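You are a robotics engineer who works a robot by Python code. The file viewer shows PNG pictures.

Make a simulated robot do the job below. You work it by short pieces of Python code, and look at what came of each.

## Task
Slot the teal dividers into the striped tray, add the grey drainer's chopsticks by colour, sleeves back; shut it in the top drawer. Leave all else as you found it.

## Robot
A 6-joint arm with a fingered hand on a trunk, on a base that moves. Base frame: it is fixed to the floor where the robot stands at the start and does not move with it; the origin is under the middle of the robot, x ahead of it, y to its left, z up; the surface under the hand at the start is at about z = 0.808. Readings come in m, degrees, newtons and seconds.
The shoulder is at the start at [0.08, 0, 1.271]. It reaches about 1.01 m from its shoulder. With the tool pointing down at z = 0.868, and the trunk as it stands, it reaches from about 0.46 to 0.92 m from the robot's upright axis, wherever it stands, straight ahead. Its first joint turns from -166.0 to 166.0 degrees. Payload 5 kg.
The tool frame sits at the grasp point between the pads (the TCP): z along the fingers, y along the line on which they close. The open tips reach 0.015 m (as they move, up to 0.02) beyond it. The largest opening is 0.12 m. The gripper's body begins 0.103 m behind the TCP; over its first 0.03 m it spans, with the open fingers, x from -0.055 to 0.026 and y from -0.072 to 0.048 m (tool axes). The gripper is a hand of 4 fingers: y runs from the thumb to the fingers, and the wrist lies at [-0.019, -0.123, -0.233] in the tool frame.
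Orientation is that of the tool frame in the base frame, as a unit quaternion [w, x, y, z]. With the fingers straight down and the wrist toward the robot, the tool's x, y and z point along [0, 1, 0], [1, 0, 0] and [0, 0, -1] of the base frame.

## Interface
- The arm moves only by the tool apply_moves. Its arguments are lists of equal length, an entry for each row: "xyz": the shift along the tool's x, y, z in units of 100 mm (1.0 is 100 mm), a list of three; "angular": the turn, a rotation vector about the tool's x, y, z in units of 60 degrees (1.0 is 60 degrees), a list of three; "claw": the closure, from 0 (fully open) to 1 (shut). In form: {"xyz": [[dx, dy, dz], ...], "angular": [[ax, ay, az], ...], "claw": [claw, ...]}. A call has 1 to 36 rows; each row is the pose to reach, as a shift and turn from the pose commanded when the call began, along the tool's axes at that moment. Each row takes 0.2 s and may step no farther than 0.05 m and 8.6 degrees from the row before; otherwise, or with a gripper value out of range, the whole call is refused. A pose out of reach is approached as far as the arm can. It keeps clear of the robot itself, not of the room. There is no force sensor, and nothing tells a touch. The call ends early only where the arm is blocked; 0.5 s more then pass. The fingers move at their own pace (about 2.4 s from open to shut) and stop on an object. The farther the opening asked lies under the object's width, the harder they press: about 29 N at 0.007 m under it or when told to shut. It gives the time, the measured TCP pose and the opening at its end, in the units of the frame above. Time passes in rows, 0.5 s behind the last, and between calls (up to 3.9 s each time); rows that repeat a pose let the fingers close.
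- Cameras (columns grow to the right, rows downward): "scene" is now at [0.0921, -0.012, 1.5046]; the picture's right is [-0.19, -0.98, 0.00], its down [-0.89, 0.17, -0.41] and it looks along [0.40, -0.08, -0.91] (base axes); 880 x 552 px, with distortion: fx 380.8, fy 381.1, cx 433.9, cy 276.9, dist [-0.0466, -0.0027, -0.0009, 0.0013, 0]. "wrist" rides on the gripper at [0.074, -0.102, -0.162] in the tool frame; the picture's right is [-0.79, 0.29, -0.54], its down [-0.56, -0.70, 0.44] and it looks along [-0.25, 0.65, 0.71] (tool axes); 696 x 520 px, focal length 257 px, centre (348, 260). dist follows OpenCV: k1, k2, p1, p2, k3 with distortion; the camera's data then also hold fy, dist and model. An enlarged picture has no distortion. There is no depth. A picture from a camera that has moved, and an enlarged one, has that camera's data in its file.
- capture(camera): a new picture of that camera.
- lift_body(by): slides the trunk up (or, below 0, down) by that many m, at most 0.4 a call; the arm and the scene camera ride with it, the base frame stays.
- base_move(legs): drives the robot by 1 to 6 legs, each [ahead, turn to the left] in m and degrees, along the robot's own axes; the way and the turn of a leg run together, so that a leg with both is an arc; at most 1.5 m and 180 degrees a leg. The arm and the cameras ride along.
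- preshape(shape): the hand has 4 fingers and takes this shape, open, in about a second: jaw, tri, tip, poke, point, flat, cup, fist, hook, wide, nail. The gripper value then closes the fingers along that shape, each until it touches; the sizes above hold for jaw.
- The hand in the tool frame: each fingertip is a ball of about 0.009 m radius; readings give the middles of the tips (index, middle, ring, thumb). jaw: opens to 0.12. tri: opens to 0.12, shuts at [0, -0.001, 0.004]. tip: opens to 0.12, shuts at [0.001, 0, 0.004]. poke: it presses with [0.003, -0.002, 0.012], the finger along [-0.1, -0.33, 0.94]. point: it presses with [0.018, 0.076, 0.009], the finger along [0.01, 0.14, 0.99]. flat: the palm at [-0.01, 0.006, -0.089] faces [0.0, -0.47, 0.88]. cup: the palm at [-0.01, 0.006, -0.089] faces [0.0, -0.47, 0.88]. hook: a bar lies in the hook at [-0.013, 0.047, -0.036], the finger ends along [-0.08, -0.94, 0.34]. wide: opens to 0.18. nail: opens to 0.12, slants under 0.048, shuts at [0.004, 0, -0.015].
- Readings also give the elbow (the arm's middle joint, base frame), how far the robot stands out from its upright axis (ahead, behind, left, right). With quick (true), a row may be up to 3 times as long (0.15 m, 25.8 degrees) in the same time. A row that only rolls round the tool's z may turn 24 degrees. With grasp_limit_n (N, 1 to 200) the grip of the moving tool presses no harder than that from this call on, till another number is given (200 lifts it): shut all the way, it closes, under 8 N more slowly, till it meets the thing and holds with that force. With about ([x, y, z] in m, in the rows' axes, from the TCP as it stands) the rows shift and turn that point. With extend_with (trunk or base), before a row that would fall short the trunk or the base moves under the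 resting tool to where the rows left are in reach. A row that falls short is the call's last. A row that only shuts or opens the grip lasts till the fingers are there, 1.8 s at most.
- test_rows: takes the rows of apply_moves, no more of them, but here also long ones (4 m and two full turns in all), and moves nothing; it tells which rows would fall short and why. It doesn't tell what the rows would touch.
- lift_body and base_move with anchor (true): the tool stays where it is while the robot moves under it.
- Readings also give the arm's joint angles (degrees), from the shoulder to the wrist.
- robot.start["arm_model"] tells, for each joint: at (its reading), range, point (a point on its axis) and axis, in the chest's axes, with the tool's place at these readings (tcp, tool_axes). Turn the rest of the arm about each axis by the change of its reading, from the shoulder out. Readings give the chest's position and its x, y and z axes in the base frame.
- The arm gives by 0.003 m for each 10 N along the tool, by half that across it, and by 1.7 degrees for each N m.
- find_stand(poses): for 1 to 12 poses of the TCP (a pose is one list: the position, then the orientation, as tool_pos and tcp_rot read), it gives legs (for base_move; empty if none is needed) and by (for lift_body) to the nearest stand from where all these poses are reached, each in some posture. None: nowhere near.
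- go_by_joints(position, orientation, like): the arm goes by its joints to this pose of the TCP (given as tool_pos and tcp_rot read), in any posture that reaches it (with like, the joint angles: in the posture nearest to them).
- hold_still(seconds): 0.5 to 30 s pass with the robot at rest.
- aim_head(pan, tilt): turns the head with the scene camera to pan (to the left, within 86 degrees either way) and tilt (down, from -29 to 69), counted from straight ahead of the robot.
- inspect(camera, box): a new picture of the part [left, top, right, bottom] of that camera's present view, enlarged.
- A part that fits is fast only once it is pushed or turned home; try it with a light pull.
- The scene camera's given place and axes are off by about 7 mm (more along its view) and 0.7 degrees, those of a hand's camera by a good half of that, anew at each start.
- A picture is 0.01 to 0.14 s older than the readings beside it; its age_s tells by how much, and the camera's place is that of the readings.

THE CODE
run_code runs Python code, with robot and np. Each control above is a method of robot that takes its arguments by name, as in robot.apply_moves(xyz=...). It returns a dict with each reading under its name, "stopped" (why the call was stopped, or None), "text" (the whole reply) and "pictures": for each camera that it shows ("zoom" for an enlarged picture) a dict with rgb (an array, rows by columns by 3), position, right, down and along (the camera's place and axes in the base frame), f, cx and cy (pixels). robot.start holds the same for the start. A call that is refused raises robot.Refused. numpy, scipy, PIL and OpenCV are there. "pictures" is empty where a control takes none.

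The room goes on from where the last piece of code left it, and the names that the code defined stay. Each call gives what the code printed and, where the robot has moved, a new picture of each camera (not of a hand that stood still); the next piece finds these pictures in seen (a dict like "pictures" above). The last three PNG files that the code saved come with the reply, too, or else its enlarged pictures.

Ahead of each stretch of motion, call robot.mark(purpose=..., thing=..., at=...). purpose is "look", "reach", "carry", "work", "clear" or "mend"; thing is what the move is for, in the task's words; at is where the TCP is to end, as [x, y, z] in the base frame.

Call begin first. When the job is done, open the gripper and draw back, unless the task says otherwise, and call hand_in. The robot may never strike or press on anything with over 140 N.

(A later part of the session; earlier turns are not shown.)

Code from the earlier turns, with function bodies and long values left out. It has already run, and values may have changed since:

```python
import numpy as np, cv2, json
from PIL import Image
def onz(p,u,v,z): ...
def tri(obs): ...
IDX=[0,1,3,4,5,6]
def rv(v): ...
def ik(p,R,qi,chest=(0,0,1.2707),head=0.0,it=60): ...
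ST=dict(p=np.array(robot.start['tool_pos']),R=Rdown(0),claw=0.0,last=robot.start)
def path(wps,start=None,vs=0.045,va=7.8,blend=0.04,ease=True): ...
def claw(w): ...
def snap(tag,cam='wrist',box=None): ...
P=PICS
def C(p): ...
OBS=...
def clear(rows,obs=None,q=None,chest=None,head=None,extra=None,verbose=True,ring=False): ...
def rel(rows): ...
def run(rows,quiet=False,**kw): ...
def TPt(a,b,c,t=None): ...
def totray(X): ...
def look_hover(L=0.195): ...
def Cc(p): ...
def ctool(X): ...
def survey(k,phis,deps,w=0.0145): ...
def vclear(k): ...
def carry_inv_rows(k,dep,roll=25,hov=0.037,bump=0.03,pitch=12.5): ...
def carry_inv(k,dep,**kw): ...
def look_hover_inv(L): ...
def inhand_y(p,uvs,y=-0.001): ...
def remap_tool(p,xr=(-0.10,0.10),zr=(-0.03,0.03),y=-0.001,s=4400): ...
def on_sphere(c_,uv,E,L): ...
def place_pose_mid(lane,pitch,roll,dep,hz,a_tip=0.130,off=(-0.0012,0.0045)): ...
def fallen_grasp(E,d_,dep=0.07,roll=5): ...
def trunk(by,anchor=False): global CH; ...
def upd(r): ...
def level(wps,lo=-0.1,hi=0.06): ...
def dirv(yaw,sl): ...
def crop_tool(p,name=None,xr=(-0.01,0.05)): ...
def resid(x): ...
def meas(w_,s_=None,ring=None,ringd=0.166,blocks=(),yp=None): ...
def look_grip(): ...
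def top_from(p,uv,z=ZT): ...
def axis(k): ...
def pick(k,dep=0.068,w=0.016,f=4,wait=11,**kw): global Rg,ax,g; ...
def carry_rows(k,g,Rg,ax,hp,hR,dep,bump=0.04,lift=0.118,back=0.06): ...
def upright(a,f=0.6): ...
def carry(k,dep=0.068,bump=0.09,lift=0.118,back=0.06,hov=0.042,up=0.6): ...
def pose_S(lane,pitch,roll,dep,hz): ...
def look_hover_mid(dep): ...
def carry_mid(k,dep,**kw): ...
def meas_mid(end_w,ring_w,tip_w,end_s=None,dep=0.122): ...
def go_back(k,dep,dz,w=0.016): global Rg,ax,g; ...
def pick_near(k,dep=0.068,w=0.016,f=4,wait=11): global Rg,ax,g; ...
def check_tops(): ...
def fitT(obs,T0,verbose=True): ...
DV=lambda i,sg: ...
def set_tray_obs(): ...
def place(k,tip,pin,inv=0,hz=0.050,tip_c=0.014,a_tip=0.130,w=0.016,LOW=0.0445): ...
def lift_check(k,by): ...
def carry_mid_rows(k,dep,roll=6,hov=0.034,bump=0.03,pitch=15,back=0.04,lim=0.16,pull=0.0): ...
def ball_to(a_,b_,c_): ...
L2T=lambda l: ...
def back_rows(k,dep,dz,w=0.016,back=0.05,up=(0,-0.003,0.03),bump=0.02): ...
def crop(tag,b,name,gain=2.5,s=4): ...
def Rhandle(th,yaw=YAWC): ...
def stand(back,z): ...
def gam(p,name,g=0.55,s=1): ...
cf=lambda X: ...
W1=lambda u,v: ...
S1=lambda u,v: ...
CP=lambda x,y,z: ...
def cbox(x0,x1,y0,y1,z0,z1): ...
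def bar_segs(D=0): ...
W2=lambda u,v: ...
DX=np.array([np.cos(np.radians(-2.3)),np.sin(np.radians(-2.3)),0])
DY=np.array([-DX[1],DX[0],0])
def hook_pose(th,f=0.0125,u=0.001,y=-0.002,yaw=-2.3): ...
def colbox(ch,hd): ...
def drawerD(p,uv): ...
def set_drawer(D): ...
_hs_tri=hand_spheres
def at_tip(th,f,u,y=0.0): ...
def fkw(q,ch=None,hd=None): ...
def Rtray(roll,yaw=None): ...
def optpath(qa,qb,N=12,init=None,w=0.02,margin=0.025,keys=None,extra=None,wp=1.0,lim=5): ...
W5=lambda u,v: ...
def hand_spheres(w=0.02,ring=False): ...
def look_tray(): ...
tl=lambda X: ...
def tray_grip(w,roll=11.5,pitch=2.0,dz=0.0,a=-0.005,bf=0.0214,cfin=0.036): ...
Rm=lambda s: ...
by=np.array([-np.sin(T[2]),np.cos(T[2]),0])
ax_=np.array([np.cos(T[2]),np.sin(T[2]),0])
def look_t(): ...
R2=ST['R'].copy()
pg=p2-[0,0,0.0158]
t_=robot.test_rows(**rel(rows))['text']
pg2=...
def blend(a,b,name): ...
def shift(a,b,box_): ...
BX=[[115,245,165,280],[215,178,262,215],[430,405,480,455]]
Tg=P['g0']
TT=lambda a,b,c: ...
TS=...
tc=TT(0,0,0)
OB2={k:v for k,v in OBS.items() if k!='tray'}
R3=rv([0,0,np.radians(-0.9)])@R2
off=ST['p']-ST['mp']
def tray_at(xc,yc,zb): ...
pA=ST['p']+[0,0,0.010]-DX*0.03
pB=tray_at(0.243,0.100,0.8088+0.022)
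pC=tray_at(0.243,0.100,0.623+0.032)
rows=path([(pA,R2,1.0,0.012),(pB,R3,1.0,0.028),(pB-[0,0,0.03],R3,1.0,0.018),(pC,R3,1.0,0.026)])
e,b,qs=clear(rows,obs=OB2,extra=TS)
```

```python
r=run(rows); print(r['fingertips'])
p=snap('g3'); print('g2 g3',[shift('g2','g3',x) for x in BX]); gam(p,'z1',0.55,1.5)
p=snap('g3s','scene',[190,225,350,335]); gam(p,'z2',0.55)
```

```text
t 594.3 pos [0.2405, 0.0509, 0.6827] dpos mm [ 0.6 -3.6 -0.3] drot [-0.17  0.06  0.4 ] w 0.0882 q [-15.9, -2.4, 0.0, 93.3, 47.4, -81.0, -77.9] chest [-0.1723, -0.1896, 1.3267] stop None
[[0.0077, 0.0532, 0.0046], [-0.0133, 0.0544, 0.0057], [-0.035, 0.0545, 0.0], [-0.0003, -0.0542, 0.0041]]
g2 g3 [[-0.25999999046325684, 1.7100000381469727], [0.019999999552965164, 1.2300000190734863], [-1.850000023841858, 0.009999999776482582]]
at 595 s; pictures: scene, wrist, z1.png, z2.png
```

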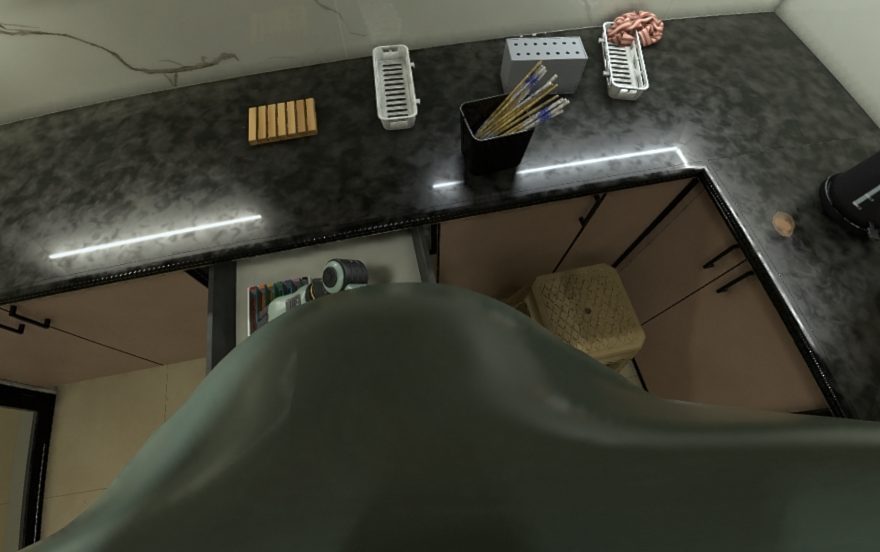

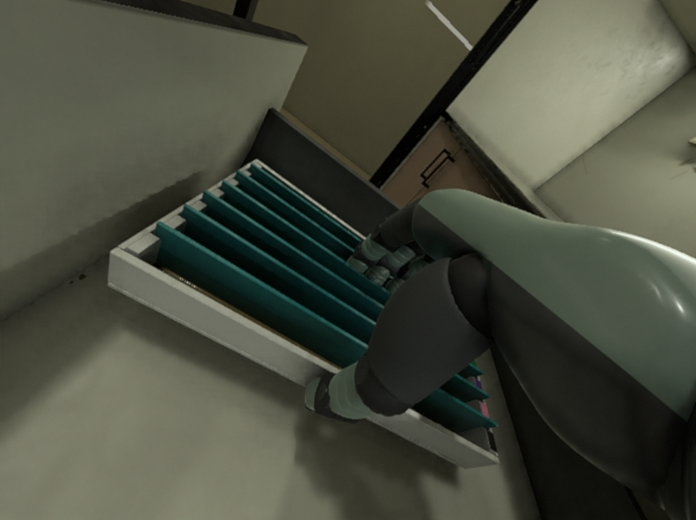

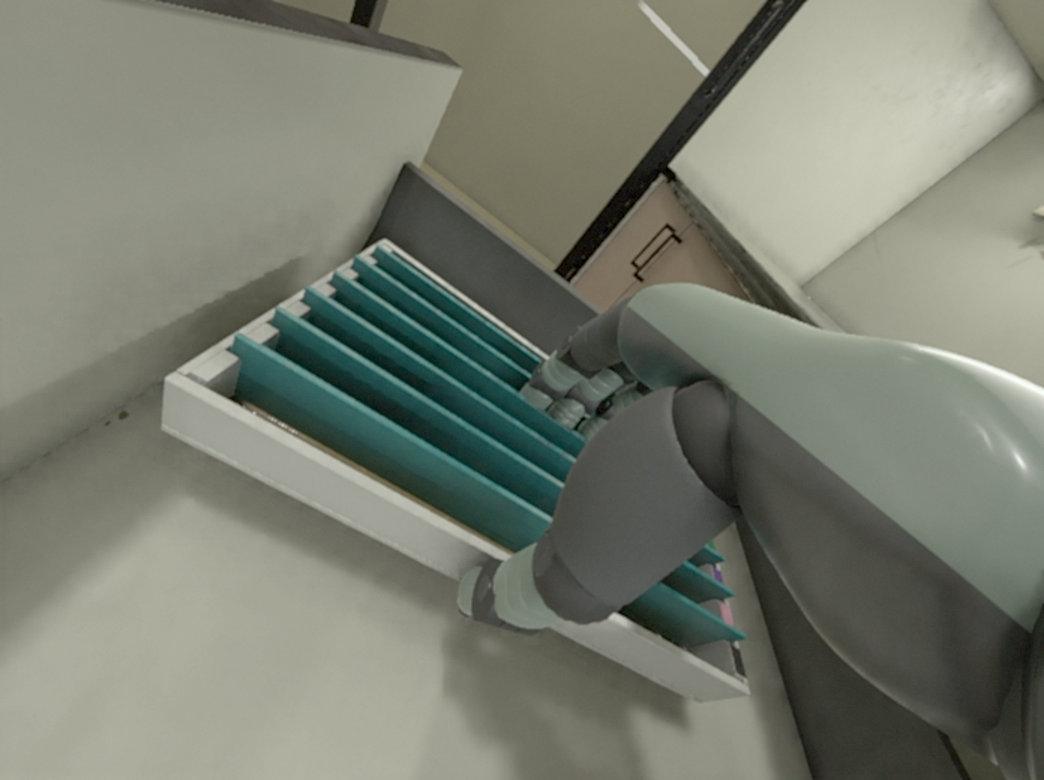

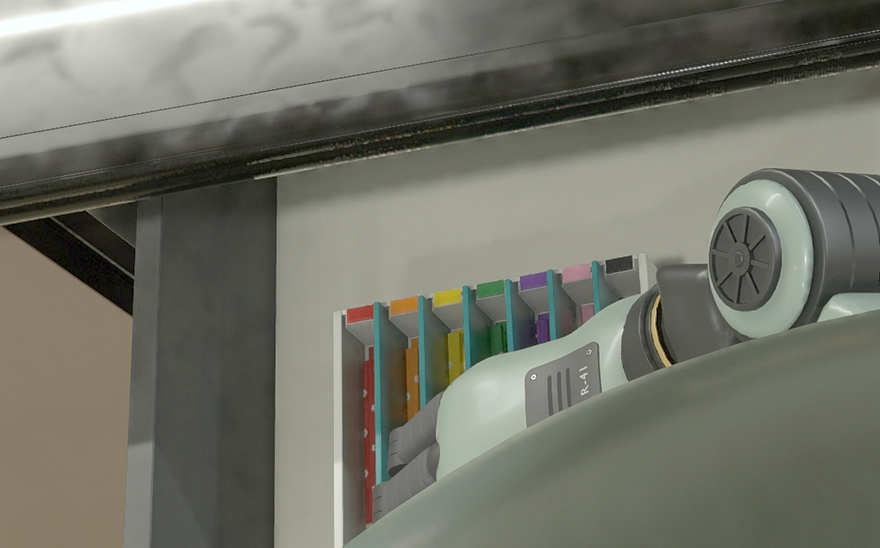

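```python
p=snap('g3a','wrist',[30,235,130,310]); gam(p,'z1',0.55,1.0)
p=snap('g3b','wrist',[440,340,680,520]); gam(p,'z2',0.55,1.0)
ca=C(P['d5a']); cb=C(P['d5b']); A=lambda c,u,v:(c,(u+.5)/1.4-.5,(v+.5)/1.4-.5); c3=C(P['g3']); W3=lambda u,v:(c3,(u+.5)/1.5-.5,(v+.5)/1.5-.5)
for a_,b_ in (((134,439),(124,415)),((35,461),(107,424))):
    X,res=tri([A(ca,*a_),W3(*b_)]); print(cf(X).round(4),np.round(res,4))
for z in (0.61,0.62,0.63,0.64):
    print(z,[cf(onz(*A(cb,*uv),z))[:2].round(4).tolist() for uv in ((452,355),(25,727))],[cf(onz(*W3(*uv),z))[:2].round(4).tolist() for uv in ((740,535),(809,775))])
print('tray bottom now',(ST['mp']+ST['mR']@tc).round(4))
```

```text
[-0.0042  0.1673  0.3976] [0.0415 0.0415]
[0.0114 0.1273 0.44  ] [0.0339 0.0339]
0.61 [[0.5489, 0.2434], [0.5497, 0.0727]] [[0.5629, 0.2325], [0.5583, 0.0308]]
0.62 [[0.5386, 0.2389], [0.5393, 0.0727]] [[0.5443, 0.2185], [0.54, 0.0264]]
0.63 [[0.5282, 0.2345], [0.529, 0.0727]] [[0.5257, 0.2046], [0.5216, 0.0219]]
0.64 [[0.5179, 0.23], [0.5186, 0.0726]] [[0.5071, 0.1906], [0.5032, 0.0174]]
tray bottom now [0.2478 0.0848 0.6546]
at 598 s; pictures: z1.png, z2.png
```

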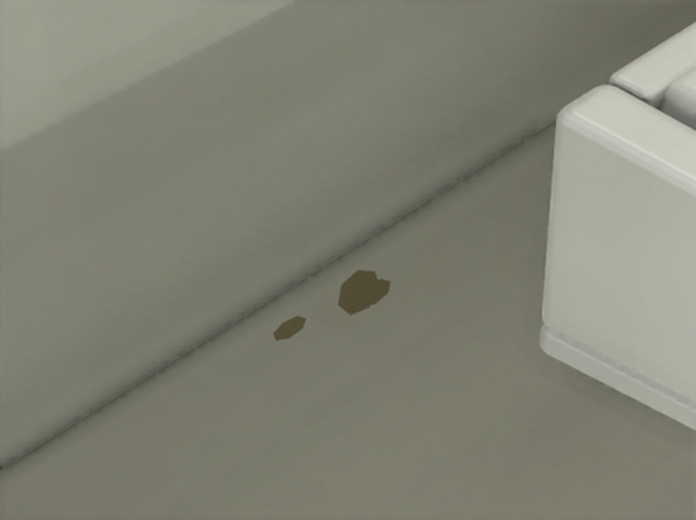

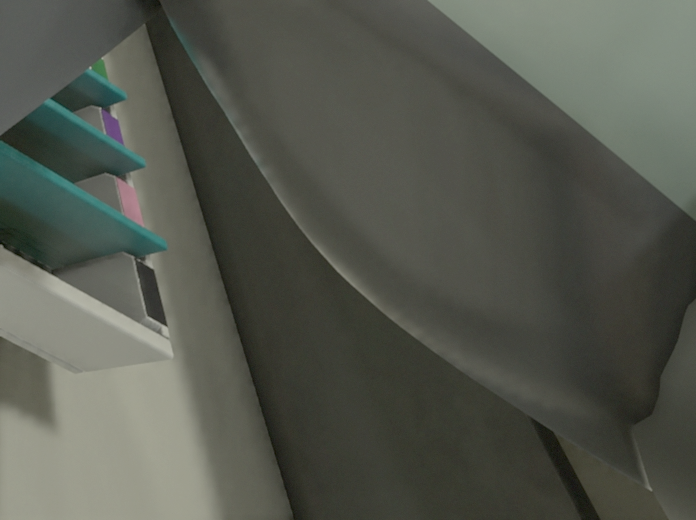

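```python
c3a,c3b=C(P['g3a']),C(P['g3b'])
for z in (0.615,0.62,0.625,0.63,0.635):
    print(z,'front',[cf(onz(c3a,*uv,z))[:2].round(4).tolist() for uv in ((0,467),(555,120))],[cf(onz(*W5(*uv),z))[:2].round(4).tolist() for uv in ((5,329),(431,269))],'back',[cf(onz(c3b,*uv,z))[:2].round(4).tolist() for uv in ((147,25),(294,519))],cf(onz(*A(cb,25,727),z))[0].round(4))
print([cf(onz(c3a,*uv,0.625))[:2].round(4).tolist() for uv in ((363,292),(290,327))])
print([cf(onz(*W5(*uv),0.625))[:2].round(4).tolist() for uv in ((70,322),(160,311),(172,311),(192,308),(205,310),(217,308),(238,305),(250,303),(268,300),(310,291),(341,286))])
crop('d5',[30,180,200,230],'z1',1.8,6)
```

```text
0.615 front [[0.0667, 0.0076], [0.0667, 0.0595]] [[0.0673, -0.0499], [0.0663, 0.2407]] back [[0.5525, 0.2403], [0.5517, 0.0267]] 0.5445
0.62 front [[0.0692, 0.0058], [0.0691, 0.0565]] [[0.0684, -0.0483], [0.0674, 0.2384]] back [[0.5432, 0.2329], [0.5425, 0.0245]] 0.5393
0.625 front [[0.0717, 0.0041], [0.0716, 0.0535]] [[0.0695, -0.0467], [0.0685, 0.2362]] back [[0.534, 0.2256], [0.5332, 0.0223]] 0.5341
0.63 front [[0.0742, 0.0024], [0.0741, 0.0505]] [[0.0706, -0.0451], [0.0696, 0.234]] back [[0.5247, 0.2182], [0.524, 0.0201]] 0.529
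0.635 front [[0.0767, 0.0007], [0.0766, 0.0476]] [[0.0717, -0.0435], [0.0707, 0.2318]] back [[0.5154, 0.2109], [0.5148, 0.018]] 0.5238
[[0.0757, 0.0294], [0.0748, 0.0238]]
[[0.0708, -0.0189], [0.0719, 0.0261], [0.073, 0.0324], [0.073, 0.044], [0.0757, 0.051], [0.0756, 0.0584], [0.0757, 0.0718], [0.0755, 0.0798], [0.0752, 0.0923], [0.0729, 0.124], [0.0725, 0.1492]]
at 598 s; pictures: z1.png
```

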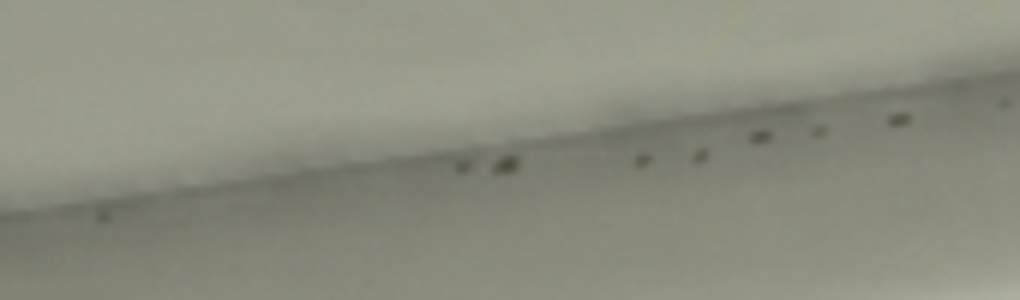

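```python
snap('g4'); print('g3 g4',[shift('g3','g4',x) for x in BX])
p0_=ST['p'].copy()
rows=[(p0_-[0,0,z],R3,1.0) for z in (0.005,0.013,0.021,0.027,0.031,0.0335)]
r=run(rows); print(r['fingertips'])
p=snap('g5'); print('g4 g5',[shift('g4','g5',x) for x in BX]); gam(p,'z1',0.55,1.5)
gam(snap('g5a','wrist',[60,235,200,340]),'z2',0.55); gam(snap('g5b','wrist',[390,390,530,495]),'z3',0.55)
print('tray bottom',(ST['mp']+ST['mR']@tc).round(4))
```

```text
g3 g4 [[0.14000000059604645, -0.8100000023841858], [0.36000001430511475, -0.28999999165534973], [-0.7799999713897705, 0.10999999940395355]]
t 601.6 pos [0.2404, 0.0521, 0.6508] dpos mm [ 0.5 -2.4  1.3] drot [-0.17 -0.06  0.39] w 0.0883 q [-15.9, -1.7, 0.0, 87.1, 48.2, -77.3, -82.1] chest [-0.1725, -0.19, 1.3269] stop None
[[0.0077, 0.0532, 0.0046], [-0.0133, 0.0544, 0.0057], [-0.035, 0.0545, 0.0], [0.0003, -0.0529, 0.0042]]
g4 g5 [[0.7900000214576721, 0.8100000023841858], [0.05000000074505806, 1.0299999713897705], [-0.019999999552965164, -1.0199999809265137]]
tray bottom [0.2477 0.086  0.6228]
at 603 s; pictures: scene, wrist, z1.png, z2.png, z3.png
```

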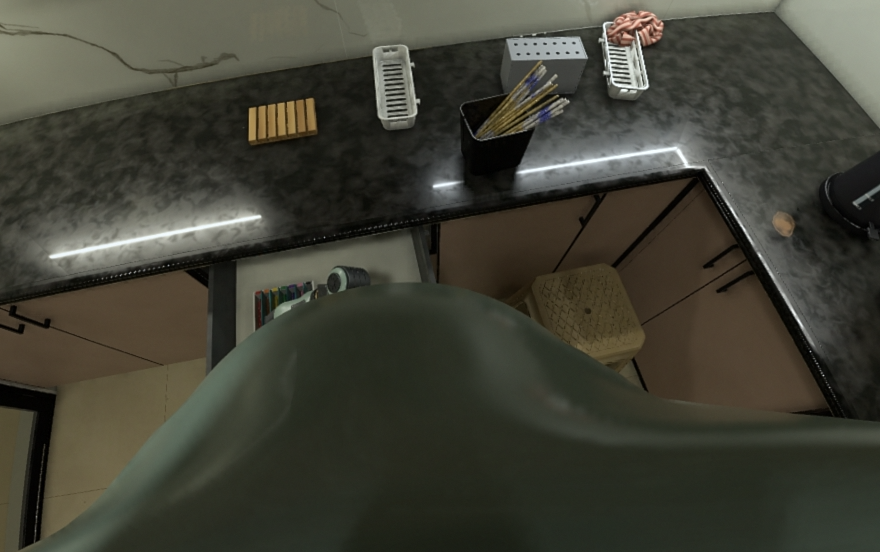

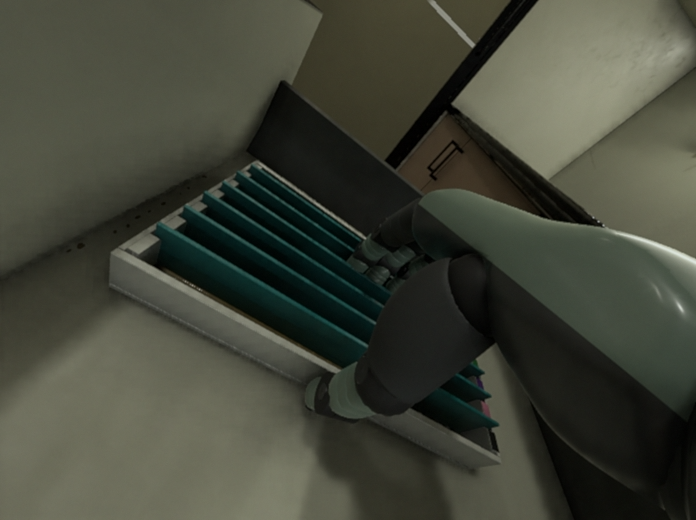

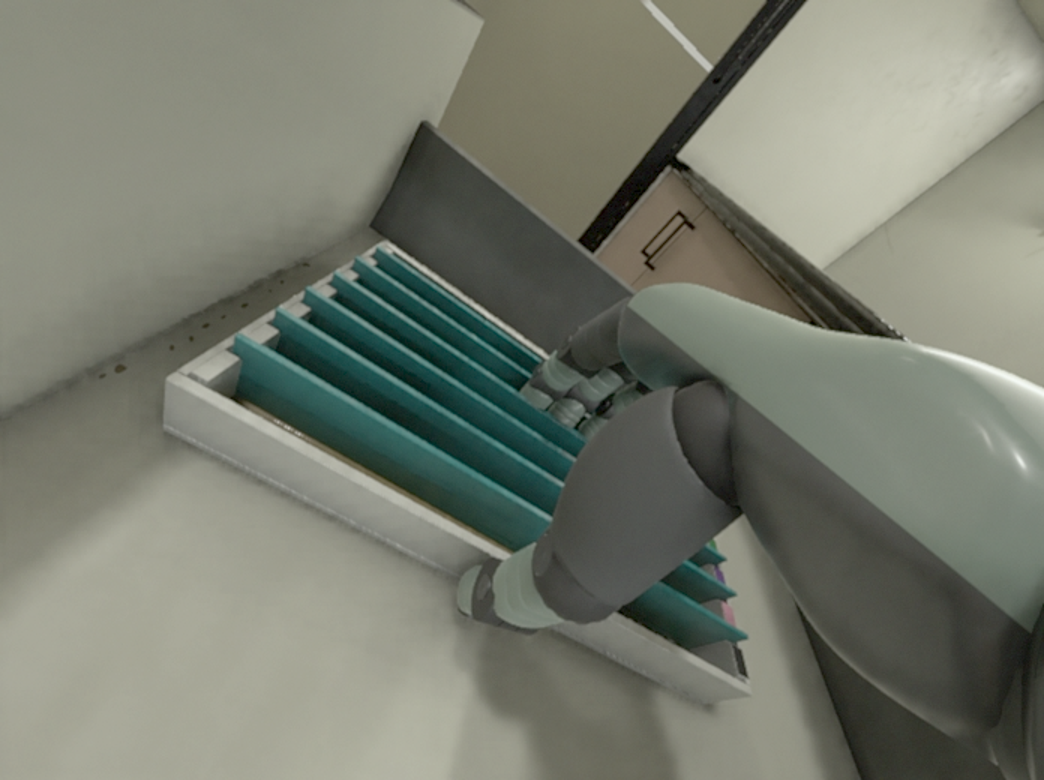

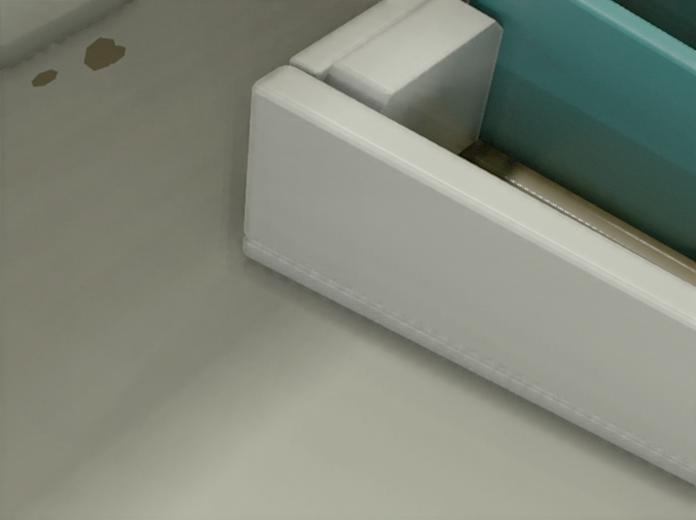

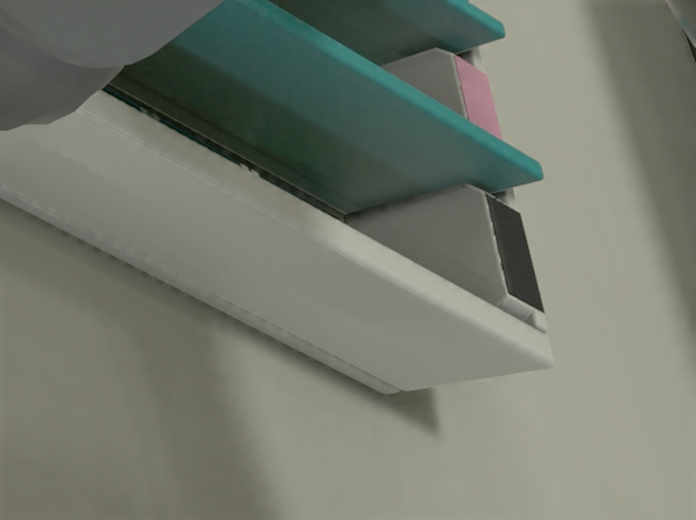

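```python
p0_=ST['p'].copy(); WR=0.099
robot.mark(purpose='clear',thing='filled tray in the top drawer',at=[float(x) for x in p0_+[0,0,0.06]])
q0_=p0_-[0,0,0.0007]; q1_=q0_-DY*0.0015
rows=[(q0_,R3,1.0),(q0_,R3,claw(WR)),(q1_,R3,claw(WR)),(q1_,R3,claw(WR)),(q1_+[0,0,0.002],R3,claw(WR)),(q1_+[0,0,0.006],R3,claw(WR)),(q1_+[0,0,0.013],R3,claw(WR)),(q1_+[0,0,0.026]-DY*0.002,R3,claw(WR)),(q1_+[0,0,0.044]-DY*0.003,R3,claw(WR)),(q1_+[0,0,0.055]-DY*0.003,R3,claw(WR))]
r=run(rows[:4]); print(r['fingertips'],r['gripper_width'])
gam(snap('r1','wrist',[305,220,425,310]),'z1',0.55); snap('r1f'); print([shift('g5','r1f',x) for x in BX])
if r['gripper_width']>0.0945:
    r=run(rows[4:]); print(r['fingertips'])
    gam(snap('r2'),'z2',0.55,1.5); gam(snap('r2s','scene',[230,250,350,335]),'z3',0.55)
```

```text
t 605.2 pos [0.2396, 0.0488, 0.6498] dpos mm [-0.2 -4.2  1. ] drot [ 0.06 -0.04  0.15] w 0.1006 q [-15.5, -1.9, 0.0, 87.2, 48.6, -77.3, -82.5] chest [-0.1726, -0.1903, 1.3268] stop None
[[0.0082, 0.0584, 0.0055], [-0.0137, 0.0599, 0.005], [-0.0357, 0.0602, 0.0002], [-0.0001, -0.0591, 0.0045]] 0.1006
[[4.570000171661377, -2.7100000381469727], [2.109999895095825, -0.9300000071525574], [-1.559999942779541, -5.25]]
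t 606.9 pos [0.2389, 0.0463, 0.7042] dpos mm [-0.8 -3.7  0.4] drot [ 0.05 -0.04  0.16] w 0.0987 q [-15.1, -3.0, 0.0, 97.6, 47.4, -83.9, -75.8] chest [-0.1725, -0.1902, 1.3268] stop None
[[0.0082, 0.0584, 0.0055], [-0.0137, 0.0572, 0.0053], [-0.0359, 0.0593, 0.0001], [0.0, -0.0598, 0.0041]]
at 607 s; pictures: scene, wrist, z1.png, z2.png, z3.png
```

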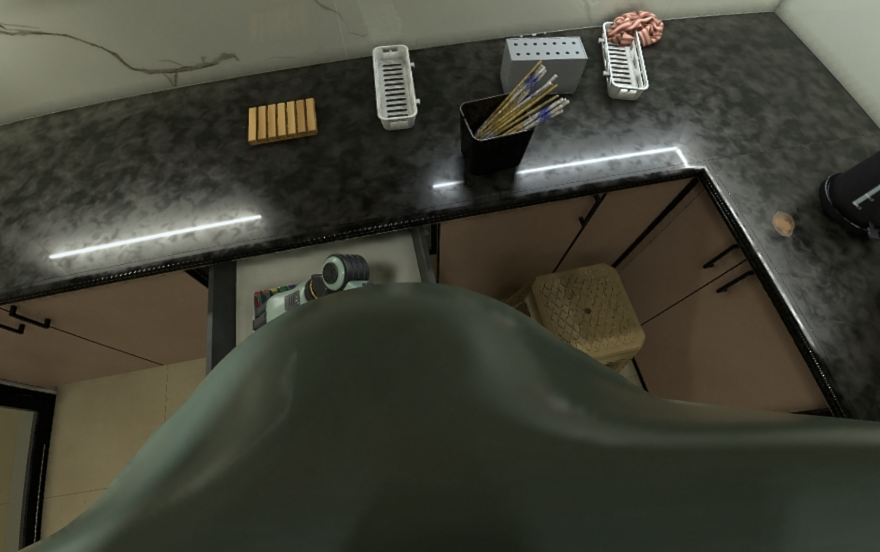

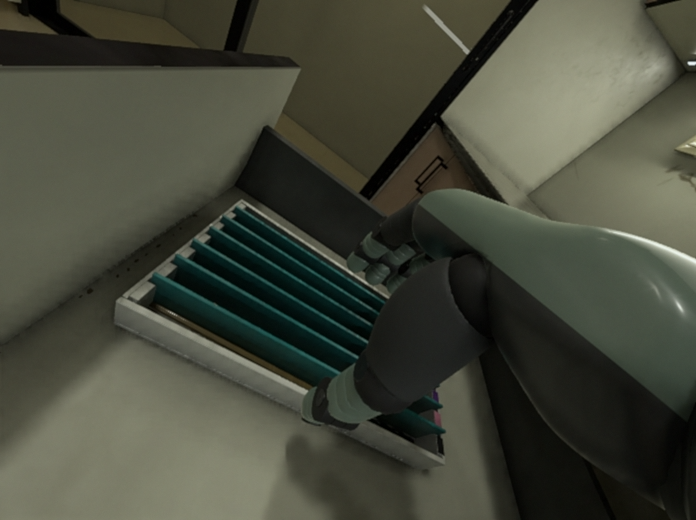

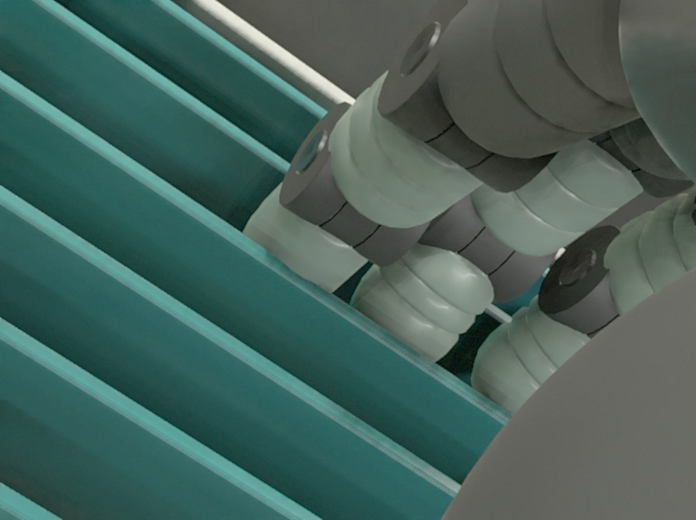

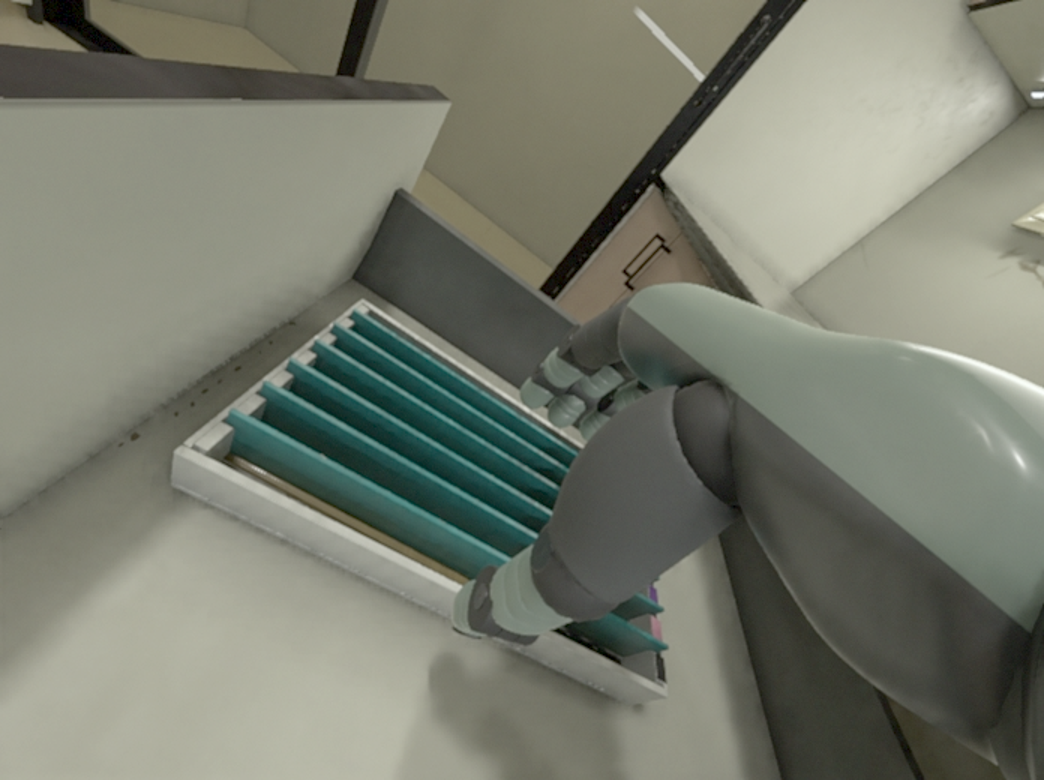

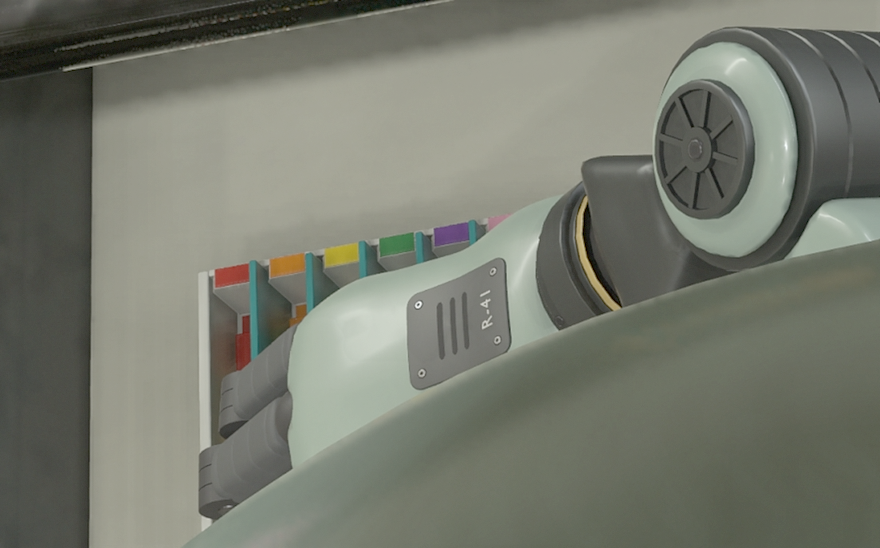

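```python
ST['p']=ST['mp'].copy(); ST['R']=ST['mR'].copy()
_hs3=hand_spheres
def hand_spheres(w=0.02,ring=False):
    return _hs3(w,ring) if w>0.06 else _hs_tri(w,True)
OBS['tray']=cbox(0.097,0.39,0.017,0.18,0.622,0.662)
OBS['bar']=cbox(0.027,0.053,-0.082,0.054,0.694,0.7044)
Rp=Rhandle(70,-2.3); ZP=0.706; YP=0.115
def push_pose(xface): return CP(xface,YP,ZP)-DX*0.0165
for xf in (0.036,0.053,0.15,0.25,0.436):
    e,b,qs=clear([(push_pose(xf),Rp,0.98)],q=np.array([-100,-15,0,105,-30,-100,-80.]),obs={k:OBS[k] for k in (('counter','column','bar','panel') if xf<0.06 else ('counter','column'))})
    if xf==0.036: qp=qs[-1]
pu=ST['p']+[0,0,0.03]; qu,e,_=ik(pu,ST['R'],ST['q'],ST['chest'],ST['head'])
ks=np.array([qu,[-25,-3,0,118,35,-100,-72],[-49,8,0,115,11,-109,-76],[-72,-1,0,125,-8,-109,-77],[-94,-8,0,124,-24,-108,-76],[-106,-10,0,112,-30,-108,-74],qp],float)
N=14; init=np.array([[np.interp(s,np.linspace(0,1,len(ks)),ks[:,j]) for j in range(7)] for s in np.linspace(0,1,N+1)])
Q=optpath(qu,qp,N,init,w=0.04,keys=['bar','panel','dleft','tray'],margin=0.02,lim=4)
for q in Q:
    p_,R_=fkw(q); print(q[IDX].round(),p_.round(3),'z',R_[:,2].round(2),'cam',cf(p_+R_@[0.074,-0.102,-0.162]).round(2),(R_@[-0.25,0.65,0.71]).round(2))
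```

```text
n 1 ikerr 0.0 limit margin 15.2 qend [-103.   -6.    0.   99.  -33. -100.  -82.] maxstep 0 {'bar': (0.0408, 0, 0), 'panel': (0.0158, 0, 25)}
n 1 ikerr 0.0 limit margin 16.7 qend [-100.   -6.    0.  100.  -33.  -98.  -84.] maxstep 0 {'bar': (0.0396, 0, 2), 'panel': (-0.0012, 0, 25)}
n 1 ikerr 0.0 limit margin 25.8 qend [-84.  -7.   0. 100. -33. -89. -98.] maxstep 0 {}
n 1 ikerr 0.0 limit margin 34.2 qend [ -68.   -3.    0.   97.  -30.  -81. -112.] maxstep 0 {}
n 1 ikerr 0.0 limit margin 41.9 qend [ -46.   12.    0.   78.  -25.  -68. -130.] maxstep 0 {'counter': (0.0196, 0, 28)}
[-15.  -3. 103.  47. -87. -72.] [0.239 0.046 0.734] z [-0.03  0.2  -0.98] cam [ 0.17 -0.08  0.87] [ 0.26  0.77 -0.57]
[-21.  -4. 109.  42. -91. -72.] [0.215 0.06  0.752] z [ 0.01  0.12 -0.99] cam [ 0.15 -0.06  0.9 ] [ 0.2   0.75 -0.62]
[-27.  -4. 114.  38. -95. -72.] [0.19  0.072 0.769] z [ 0.07  0.06 -1.  ] cam [ 0.13 -0.05  0.92] [ 0.15  0.73 -0.66]
[-34.  -5. 119.  33. -99. -72.] [0.166 0.083 0.787] z [ 0.13  0.01 -0.99] cam [ 0.11 -0.03  0.94] [ 0.12  0.7  -0.7 ]
[ -40.   -5.  124.   28. -102.  -72.] [0.142 0.094 0.803] z [ 0.2  -0.03 -0.98] cam [ 0.09 -0.02  0.96] [ 0.09  0.67 -0.73]
[ -47.   -5.  128.   24. -104.  -72.] [0.117 0.103 0.817] z [ 0.28 -0.06 -0.96] cam [ 0.06 -0.01  0.98] [ 0.08  0.64 -0.75]
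[ -55.   -5.  130.   19. -107.  -72.] [0.094 0.111 0.826] z [ 0.35 -0.07 -0.94] cam [ 0.04 -0.    0.99] [ 0.07  0.61 -0.78]
[ -62.   -5.  131.   13. -108.  -72.] [0.071 0.117 0.827] z [ 0.41 -0.09 -0.91] cam [0.02 0.01 0.99] [ 0.07  0.58 -0.81]
[ -70.   -5.  130.    7. -109.  -73.] [0.05  0.121 0.82 ] z [ 0.48 -0.11 -0.87] cam [-0.01  0.02  0.99] [ 0.08  0.53 -0.84]
[ -77.   -5.  128.    1. -109.  -74.] [0.032 0.124 0.807] z [ 0.55 -0.13 -0.82] cam [-0.03  0.03  0.98] [ 0.1   0.47 -0.87]
[ -84.   -5.  124.   -5. -108.  -75.] [0.017 0.125 0.79 ] z [ 0.63 -0.14 -0.76] cam [-0.05  0.03  0.96] [ 0.13  0.41 -0.89]
[ -91.   -5.  119.  -12. -107.  -76.] [0.008 0.124 0.77 ] z [ 0.71 -0.14 -0.69] cam [-0.07  0.04  0.94] [ 0.19  0.36 -0.91]
[ -96.   -5.  113.  -19. -105.  -78.] [0.006 0.122 0.748] z [ 0.8  -0.12 -0.59] cam [-0.09  0.04  0.92] [ 0.27  0.31 -0.91]
[-100.   -6.  107.  -25. -103.  -80.] [0.011 0.119 0.727] z [ 0.88 -0.09 -0.47] cam [-0.1   0.04  0.89] [ 0.36  0.26 -0.89]
[-103.   -6.   99.  -33. -100.  -82.] [0.025 0.114 0.706] z [ 0.94 -0.04 -0.34] cam [-0.1   0.04  0.86] [ 0.45  0.23 -0.85]
at 607 s; pictures: none, as the robot has not moved
```

```python
c0=ST['claw']; cl=lambda i: c0+(0.98-c0)*min(1,i/8)
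wps=[(*fkw(q),cl(i)) for i,q in enumerate(Q[:-1])]+[(push_pose(0.038),Rp,0.98,0.025)]
rows=path(wps,vs=0.04,va=7.2)
e,b,qs=clear(rows); t_=robot.test_rows(**rel(rows))['text']; print(len(rows),t_.split('\n')[0])
if t_.startswith('every') and min(v[0] for v in b.values())>0.008:
    robot.mark(purpose='reach',thing='front of the top drawer',at=[float(x) for x in push_pose(0.053)])
    r=run(rows); print(r['fingertips'])
    gam(snap('c1s','scene',[235,265,335,330]),'z1',0.55); gam(snap('c1'),'z2',0.55,1.3)
    print([cf(ST['mp']+ST['mR']@np.array(x)).round(4).tolist() for x in r['fingertips']])
```

```text
n 20 ikerr 0.0 limit margin 6.2 qend [-103.   -6.    0.  100.  -33. -100.  -82.] maxstep 7.2 {'tray': (0.0302, 0, 15), 'bar': (0.0406, 19, 0), 'panel': (0.0138, 19, 25)}
20 every row is in reach
t 611.4 pos [0.0278, 0.1153, 0.7066] dpos mm [0.9 1.6 0.6] drot [ 0.09 -0.08  0.19] w 0.0039 q [-102.9, -5.8, 0.0, 99.6, -32.8, -99.5, -82.1] chest [-0.1726, -0.1903, 1.3268] stop None
[[0.0087, 0.0095, 0.0052], [-0.0136, 0.0104, 0.0051], [-0.0353, 0.0108, 0.0003], [-0.0003, -0.0115, 0.003]]
[[0.0241, 0.1078, 0.6959], [0.0234, 0.1301, 0.6951], [0.0186, 0.1518, 0.6964], [0.0291, 0.1168, 0.7164]]
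at 611 s; pictures: scene, wrist, z1.png, z2.png
```

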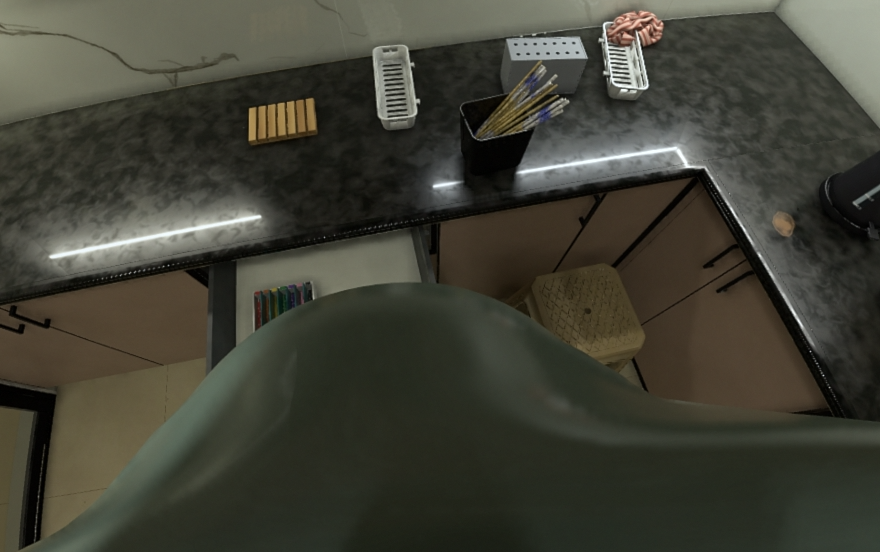

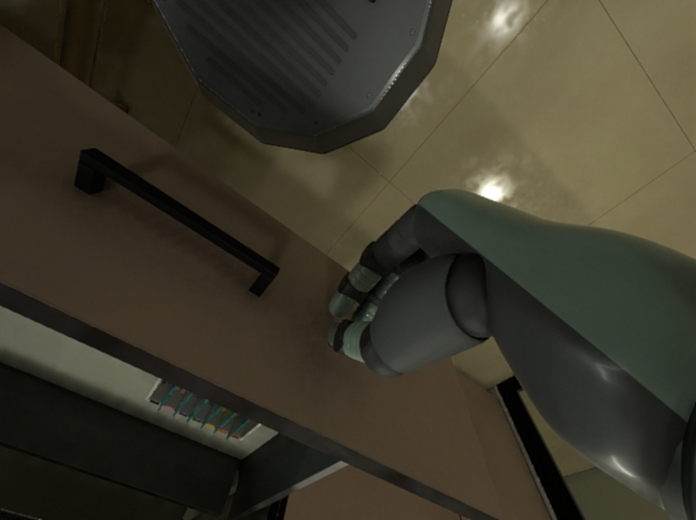

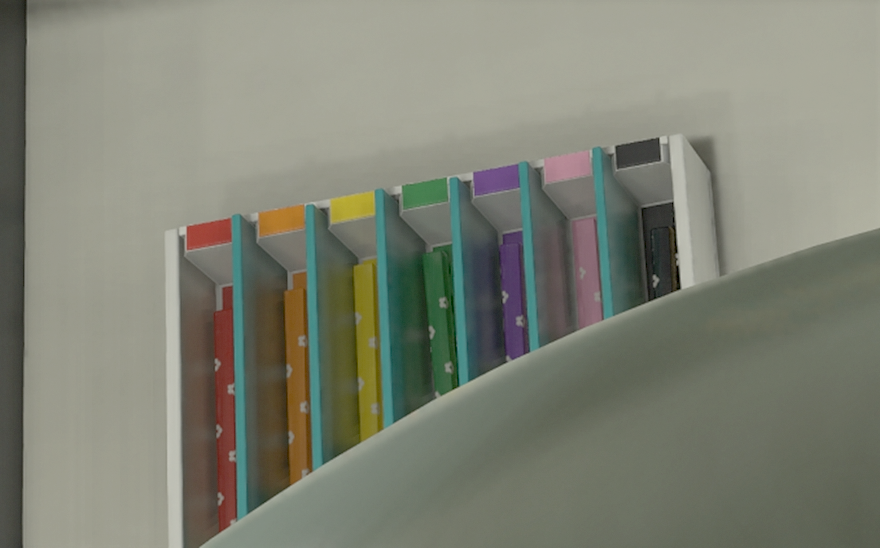

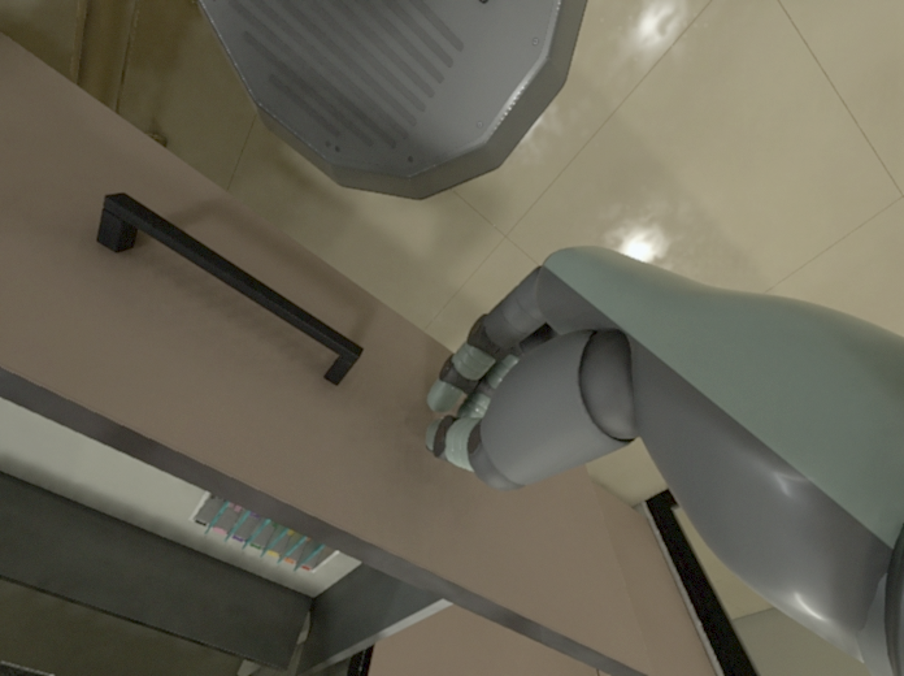

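```python
ps_=ST['p'].copy()
robot.mark(purpose='work',thing='top drawer (push it shut)',at=[float(x) for x in ps_+DX*0.40])
rows=path([(ps_+DX*0.022,Rp,0.98,0.008),(ps_+DX*0.05,Rp,0.98,0.015),(ps_+DX*0.26,Rp,0.98,0.024),(ps_+DX*0.29,Rp,0.98,0.015)])
t_=robot.test_rows(**rel(rows))['text']; print(len(rows),t_.split('\n')[0])
if t_.startswith('every'):
    r=run(rows); print(r['fingertips'])
    gam(snap('c2s','scene',[215,240,335,335]),'z1',0.55); gam(snap('c2'),'z2',0.55,1.3)
```

```text
18 every row is in reach
t 615.5 pos [0.3178, 0.1033, 0.7056] dpos mm [ 1.1  1.2 -0.4] drot [0.07 0.03 0.08] w 0.0025 q [-57.3, 2.6, 0.0, 90.3, -27.8, -75.0, -120.6] chest [-0.1735, -0.1886, 1.328] stop None
[[0.0087, 0.0095, 0.0052], [-0.0136, 0.0104, 0.0051], [-0.0353, 0.0108, 0.0003], [0.0002, -0.0137, 0.0039]]
at 615 s; pictures: scene, wrist, z1.png, z2.png
```

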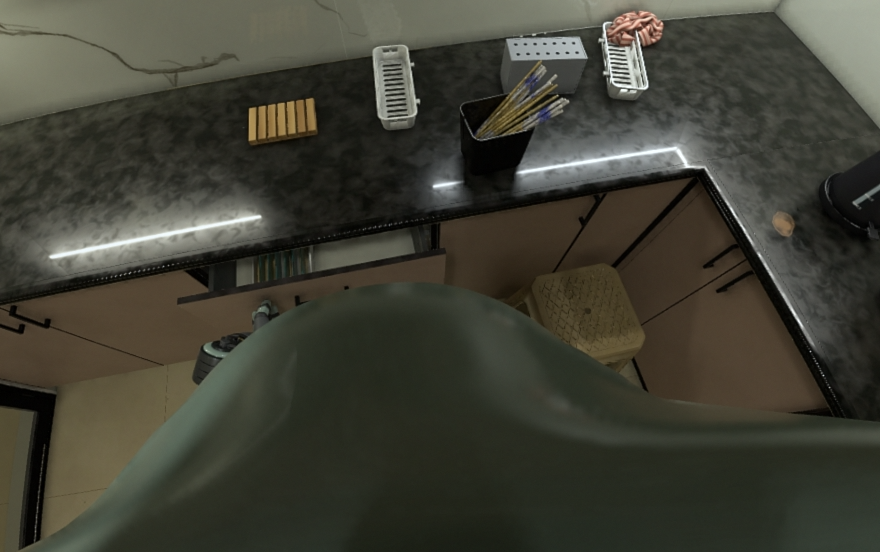

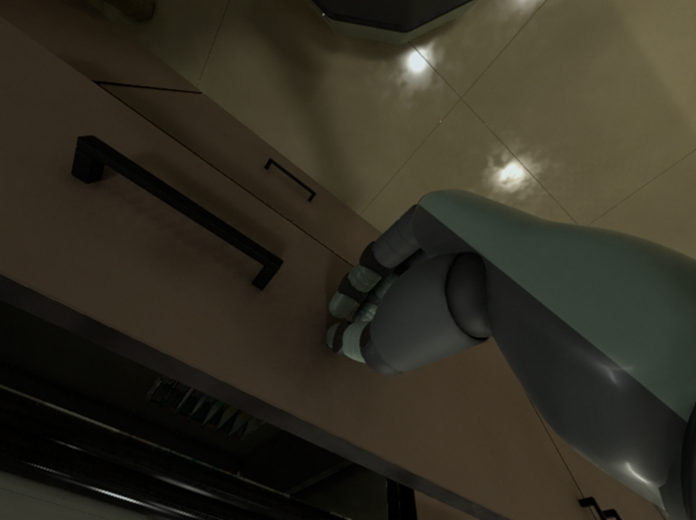

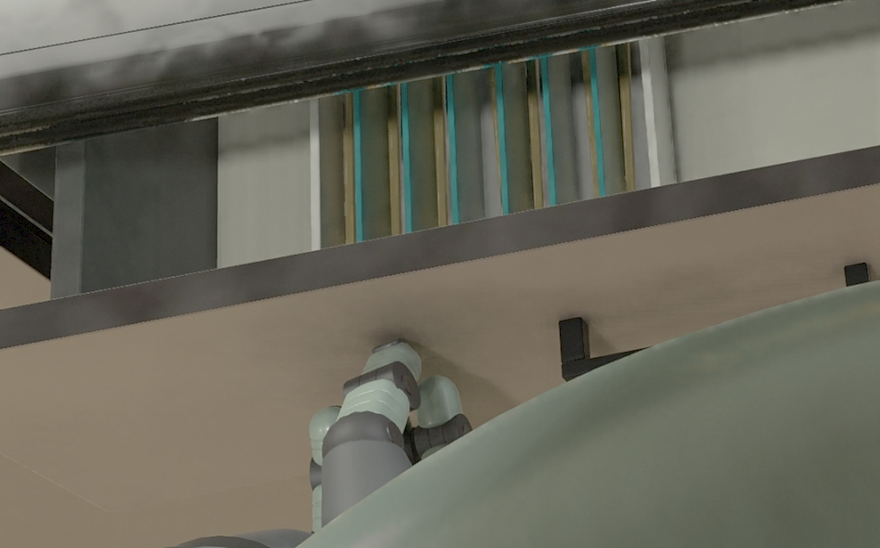

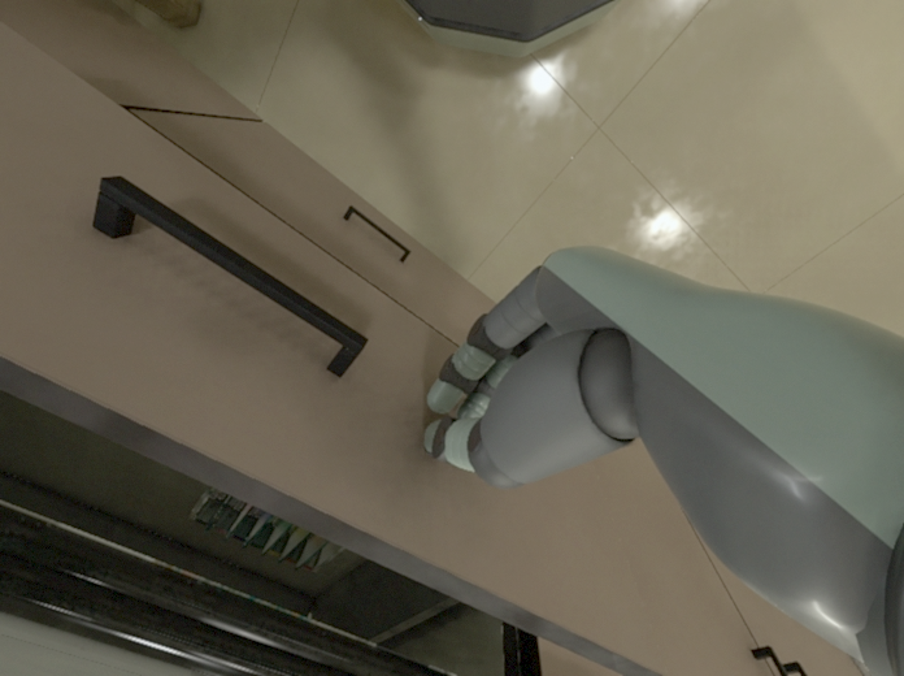

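```python
c_=C(P['c2s']); xs=[cf(onz(c_,*uv,0.7044)) for uv in ((559,320),(582,317),(845,265),(867,262))]; print(np.round(xs,4))
gap=0.4363-np.mean([x[0] for x in xs]); 
cw_=C(P['c2']); xw=[cf(onz(cw_,(u+.5)/1.3-.5,(v+.5)/1.3-.5,0.7044)) for u,v in ((93,226),(113,237),(326,368),(339,377))]; print(np.round(xw,4)); print('gap',gap, 0.4342-np.mean([x[0] for x in xw]))
p0_=ST['p'].copy(); tot=gap+0.003
rows=path([(p0_+DX*(tot-0.02),Rp,0.98,0.018),(p0_+DX*tot,Rp,0.98,0.006)])
e,b,qs=clear(rows,obs={'counter':OBS['counter']})
t_=robot.test_rows(**rel(rows))['text']; print(len(rows),t_.split('\n')[0])
if t_.startswith('every') and 0.09<gap<0.12:
    r=run(rows); print(r['fingertips'])
    gam(snap('c3s','scene',[270,235,365,295]),'z1',0.55); gam(snap('c3'),'z2',0.55,1.3); gam(snap('c3t','scene',[170,215,470,335]),'z3',0.55)
```

```text
[[ 0.3331  0.0522  0.7044]
 [ 0.3325  0.0425  0.7044]
 [ 0.334  -0.07    0.7044]
 [ 0.3335 -0.0794  0.7044]]
[[ 0.332  -0.0778  0.7044]
 [ 0.3313 -0.0691  0.7044]
 [ 0.331   0.0437  0.7044]
 [ 0.3316  0.0523  0.7044]]
gap 0.10302040174662191 0.10269761736985178
n 11 ikerr 0.0 limit margin 40.1 qend [ -47.   12.    0.   78.  -25.  -68. -130.] maxstep 2.0 {'counter': (0.0209, 10, 28)}
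11 every row is in reach
t 617.9 pos [0.4223, 0.0997, 0.7069] dpos mm [-0.3  1.8  0.9] drot [ 0.16 -0.01  0.24] w 0.002 q [-46.6, 12.5, 0.0, 77.8, -24.7, -67.8, -129.6] chest [-0.1738, -0.1887, 1.328] stop None
[[0.0087, 0.0095, 0.0052], [-0.0136, 0.0104, 0.0051], [-0.0353, 0.0108, 0.0003], [-0.0006, -0.0096, 0.0028]]
at 618 s; pictures: scene, wrist, z1.png, z2.png, z3.png
```

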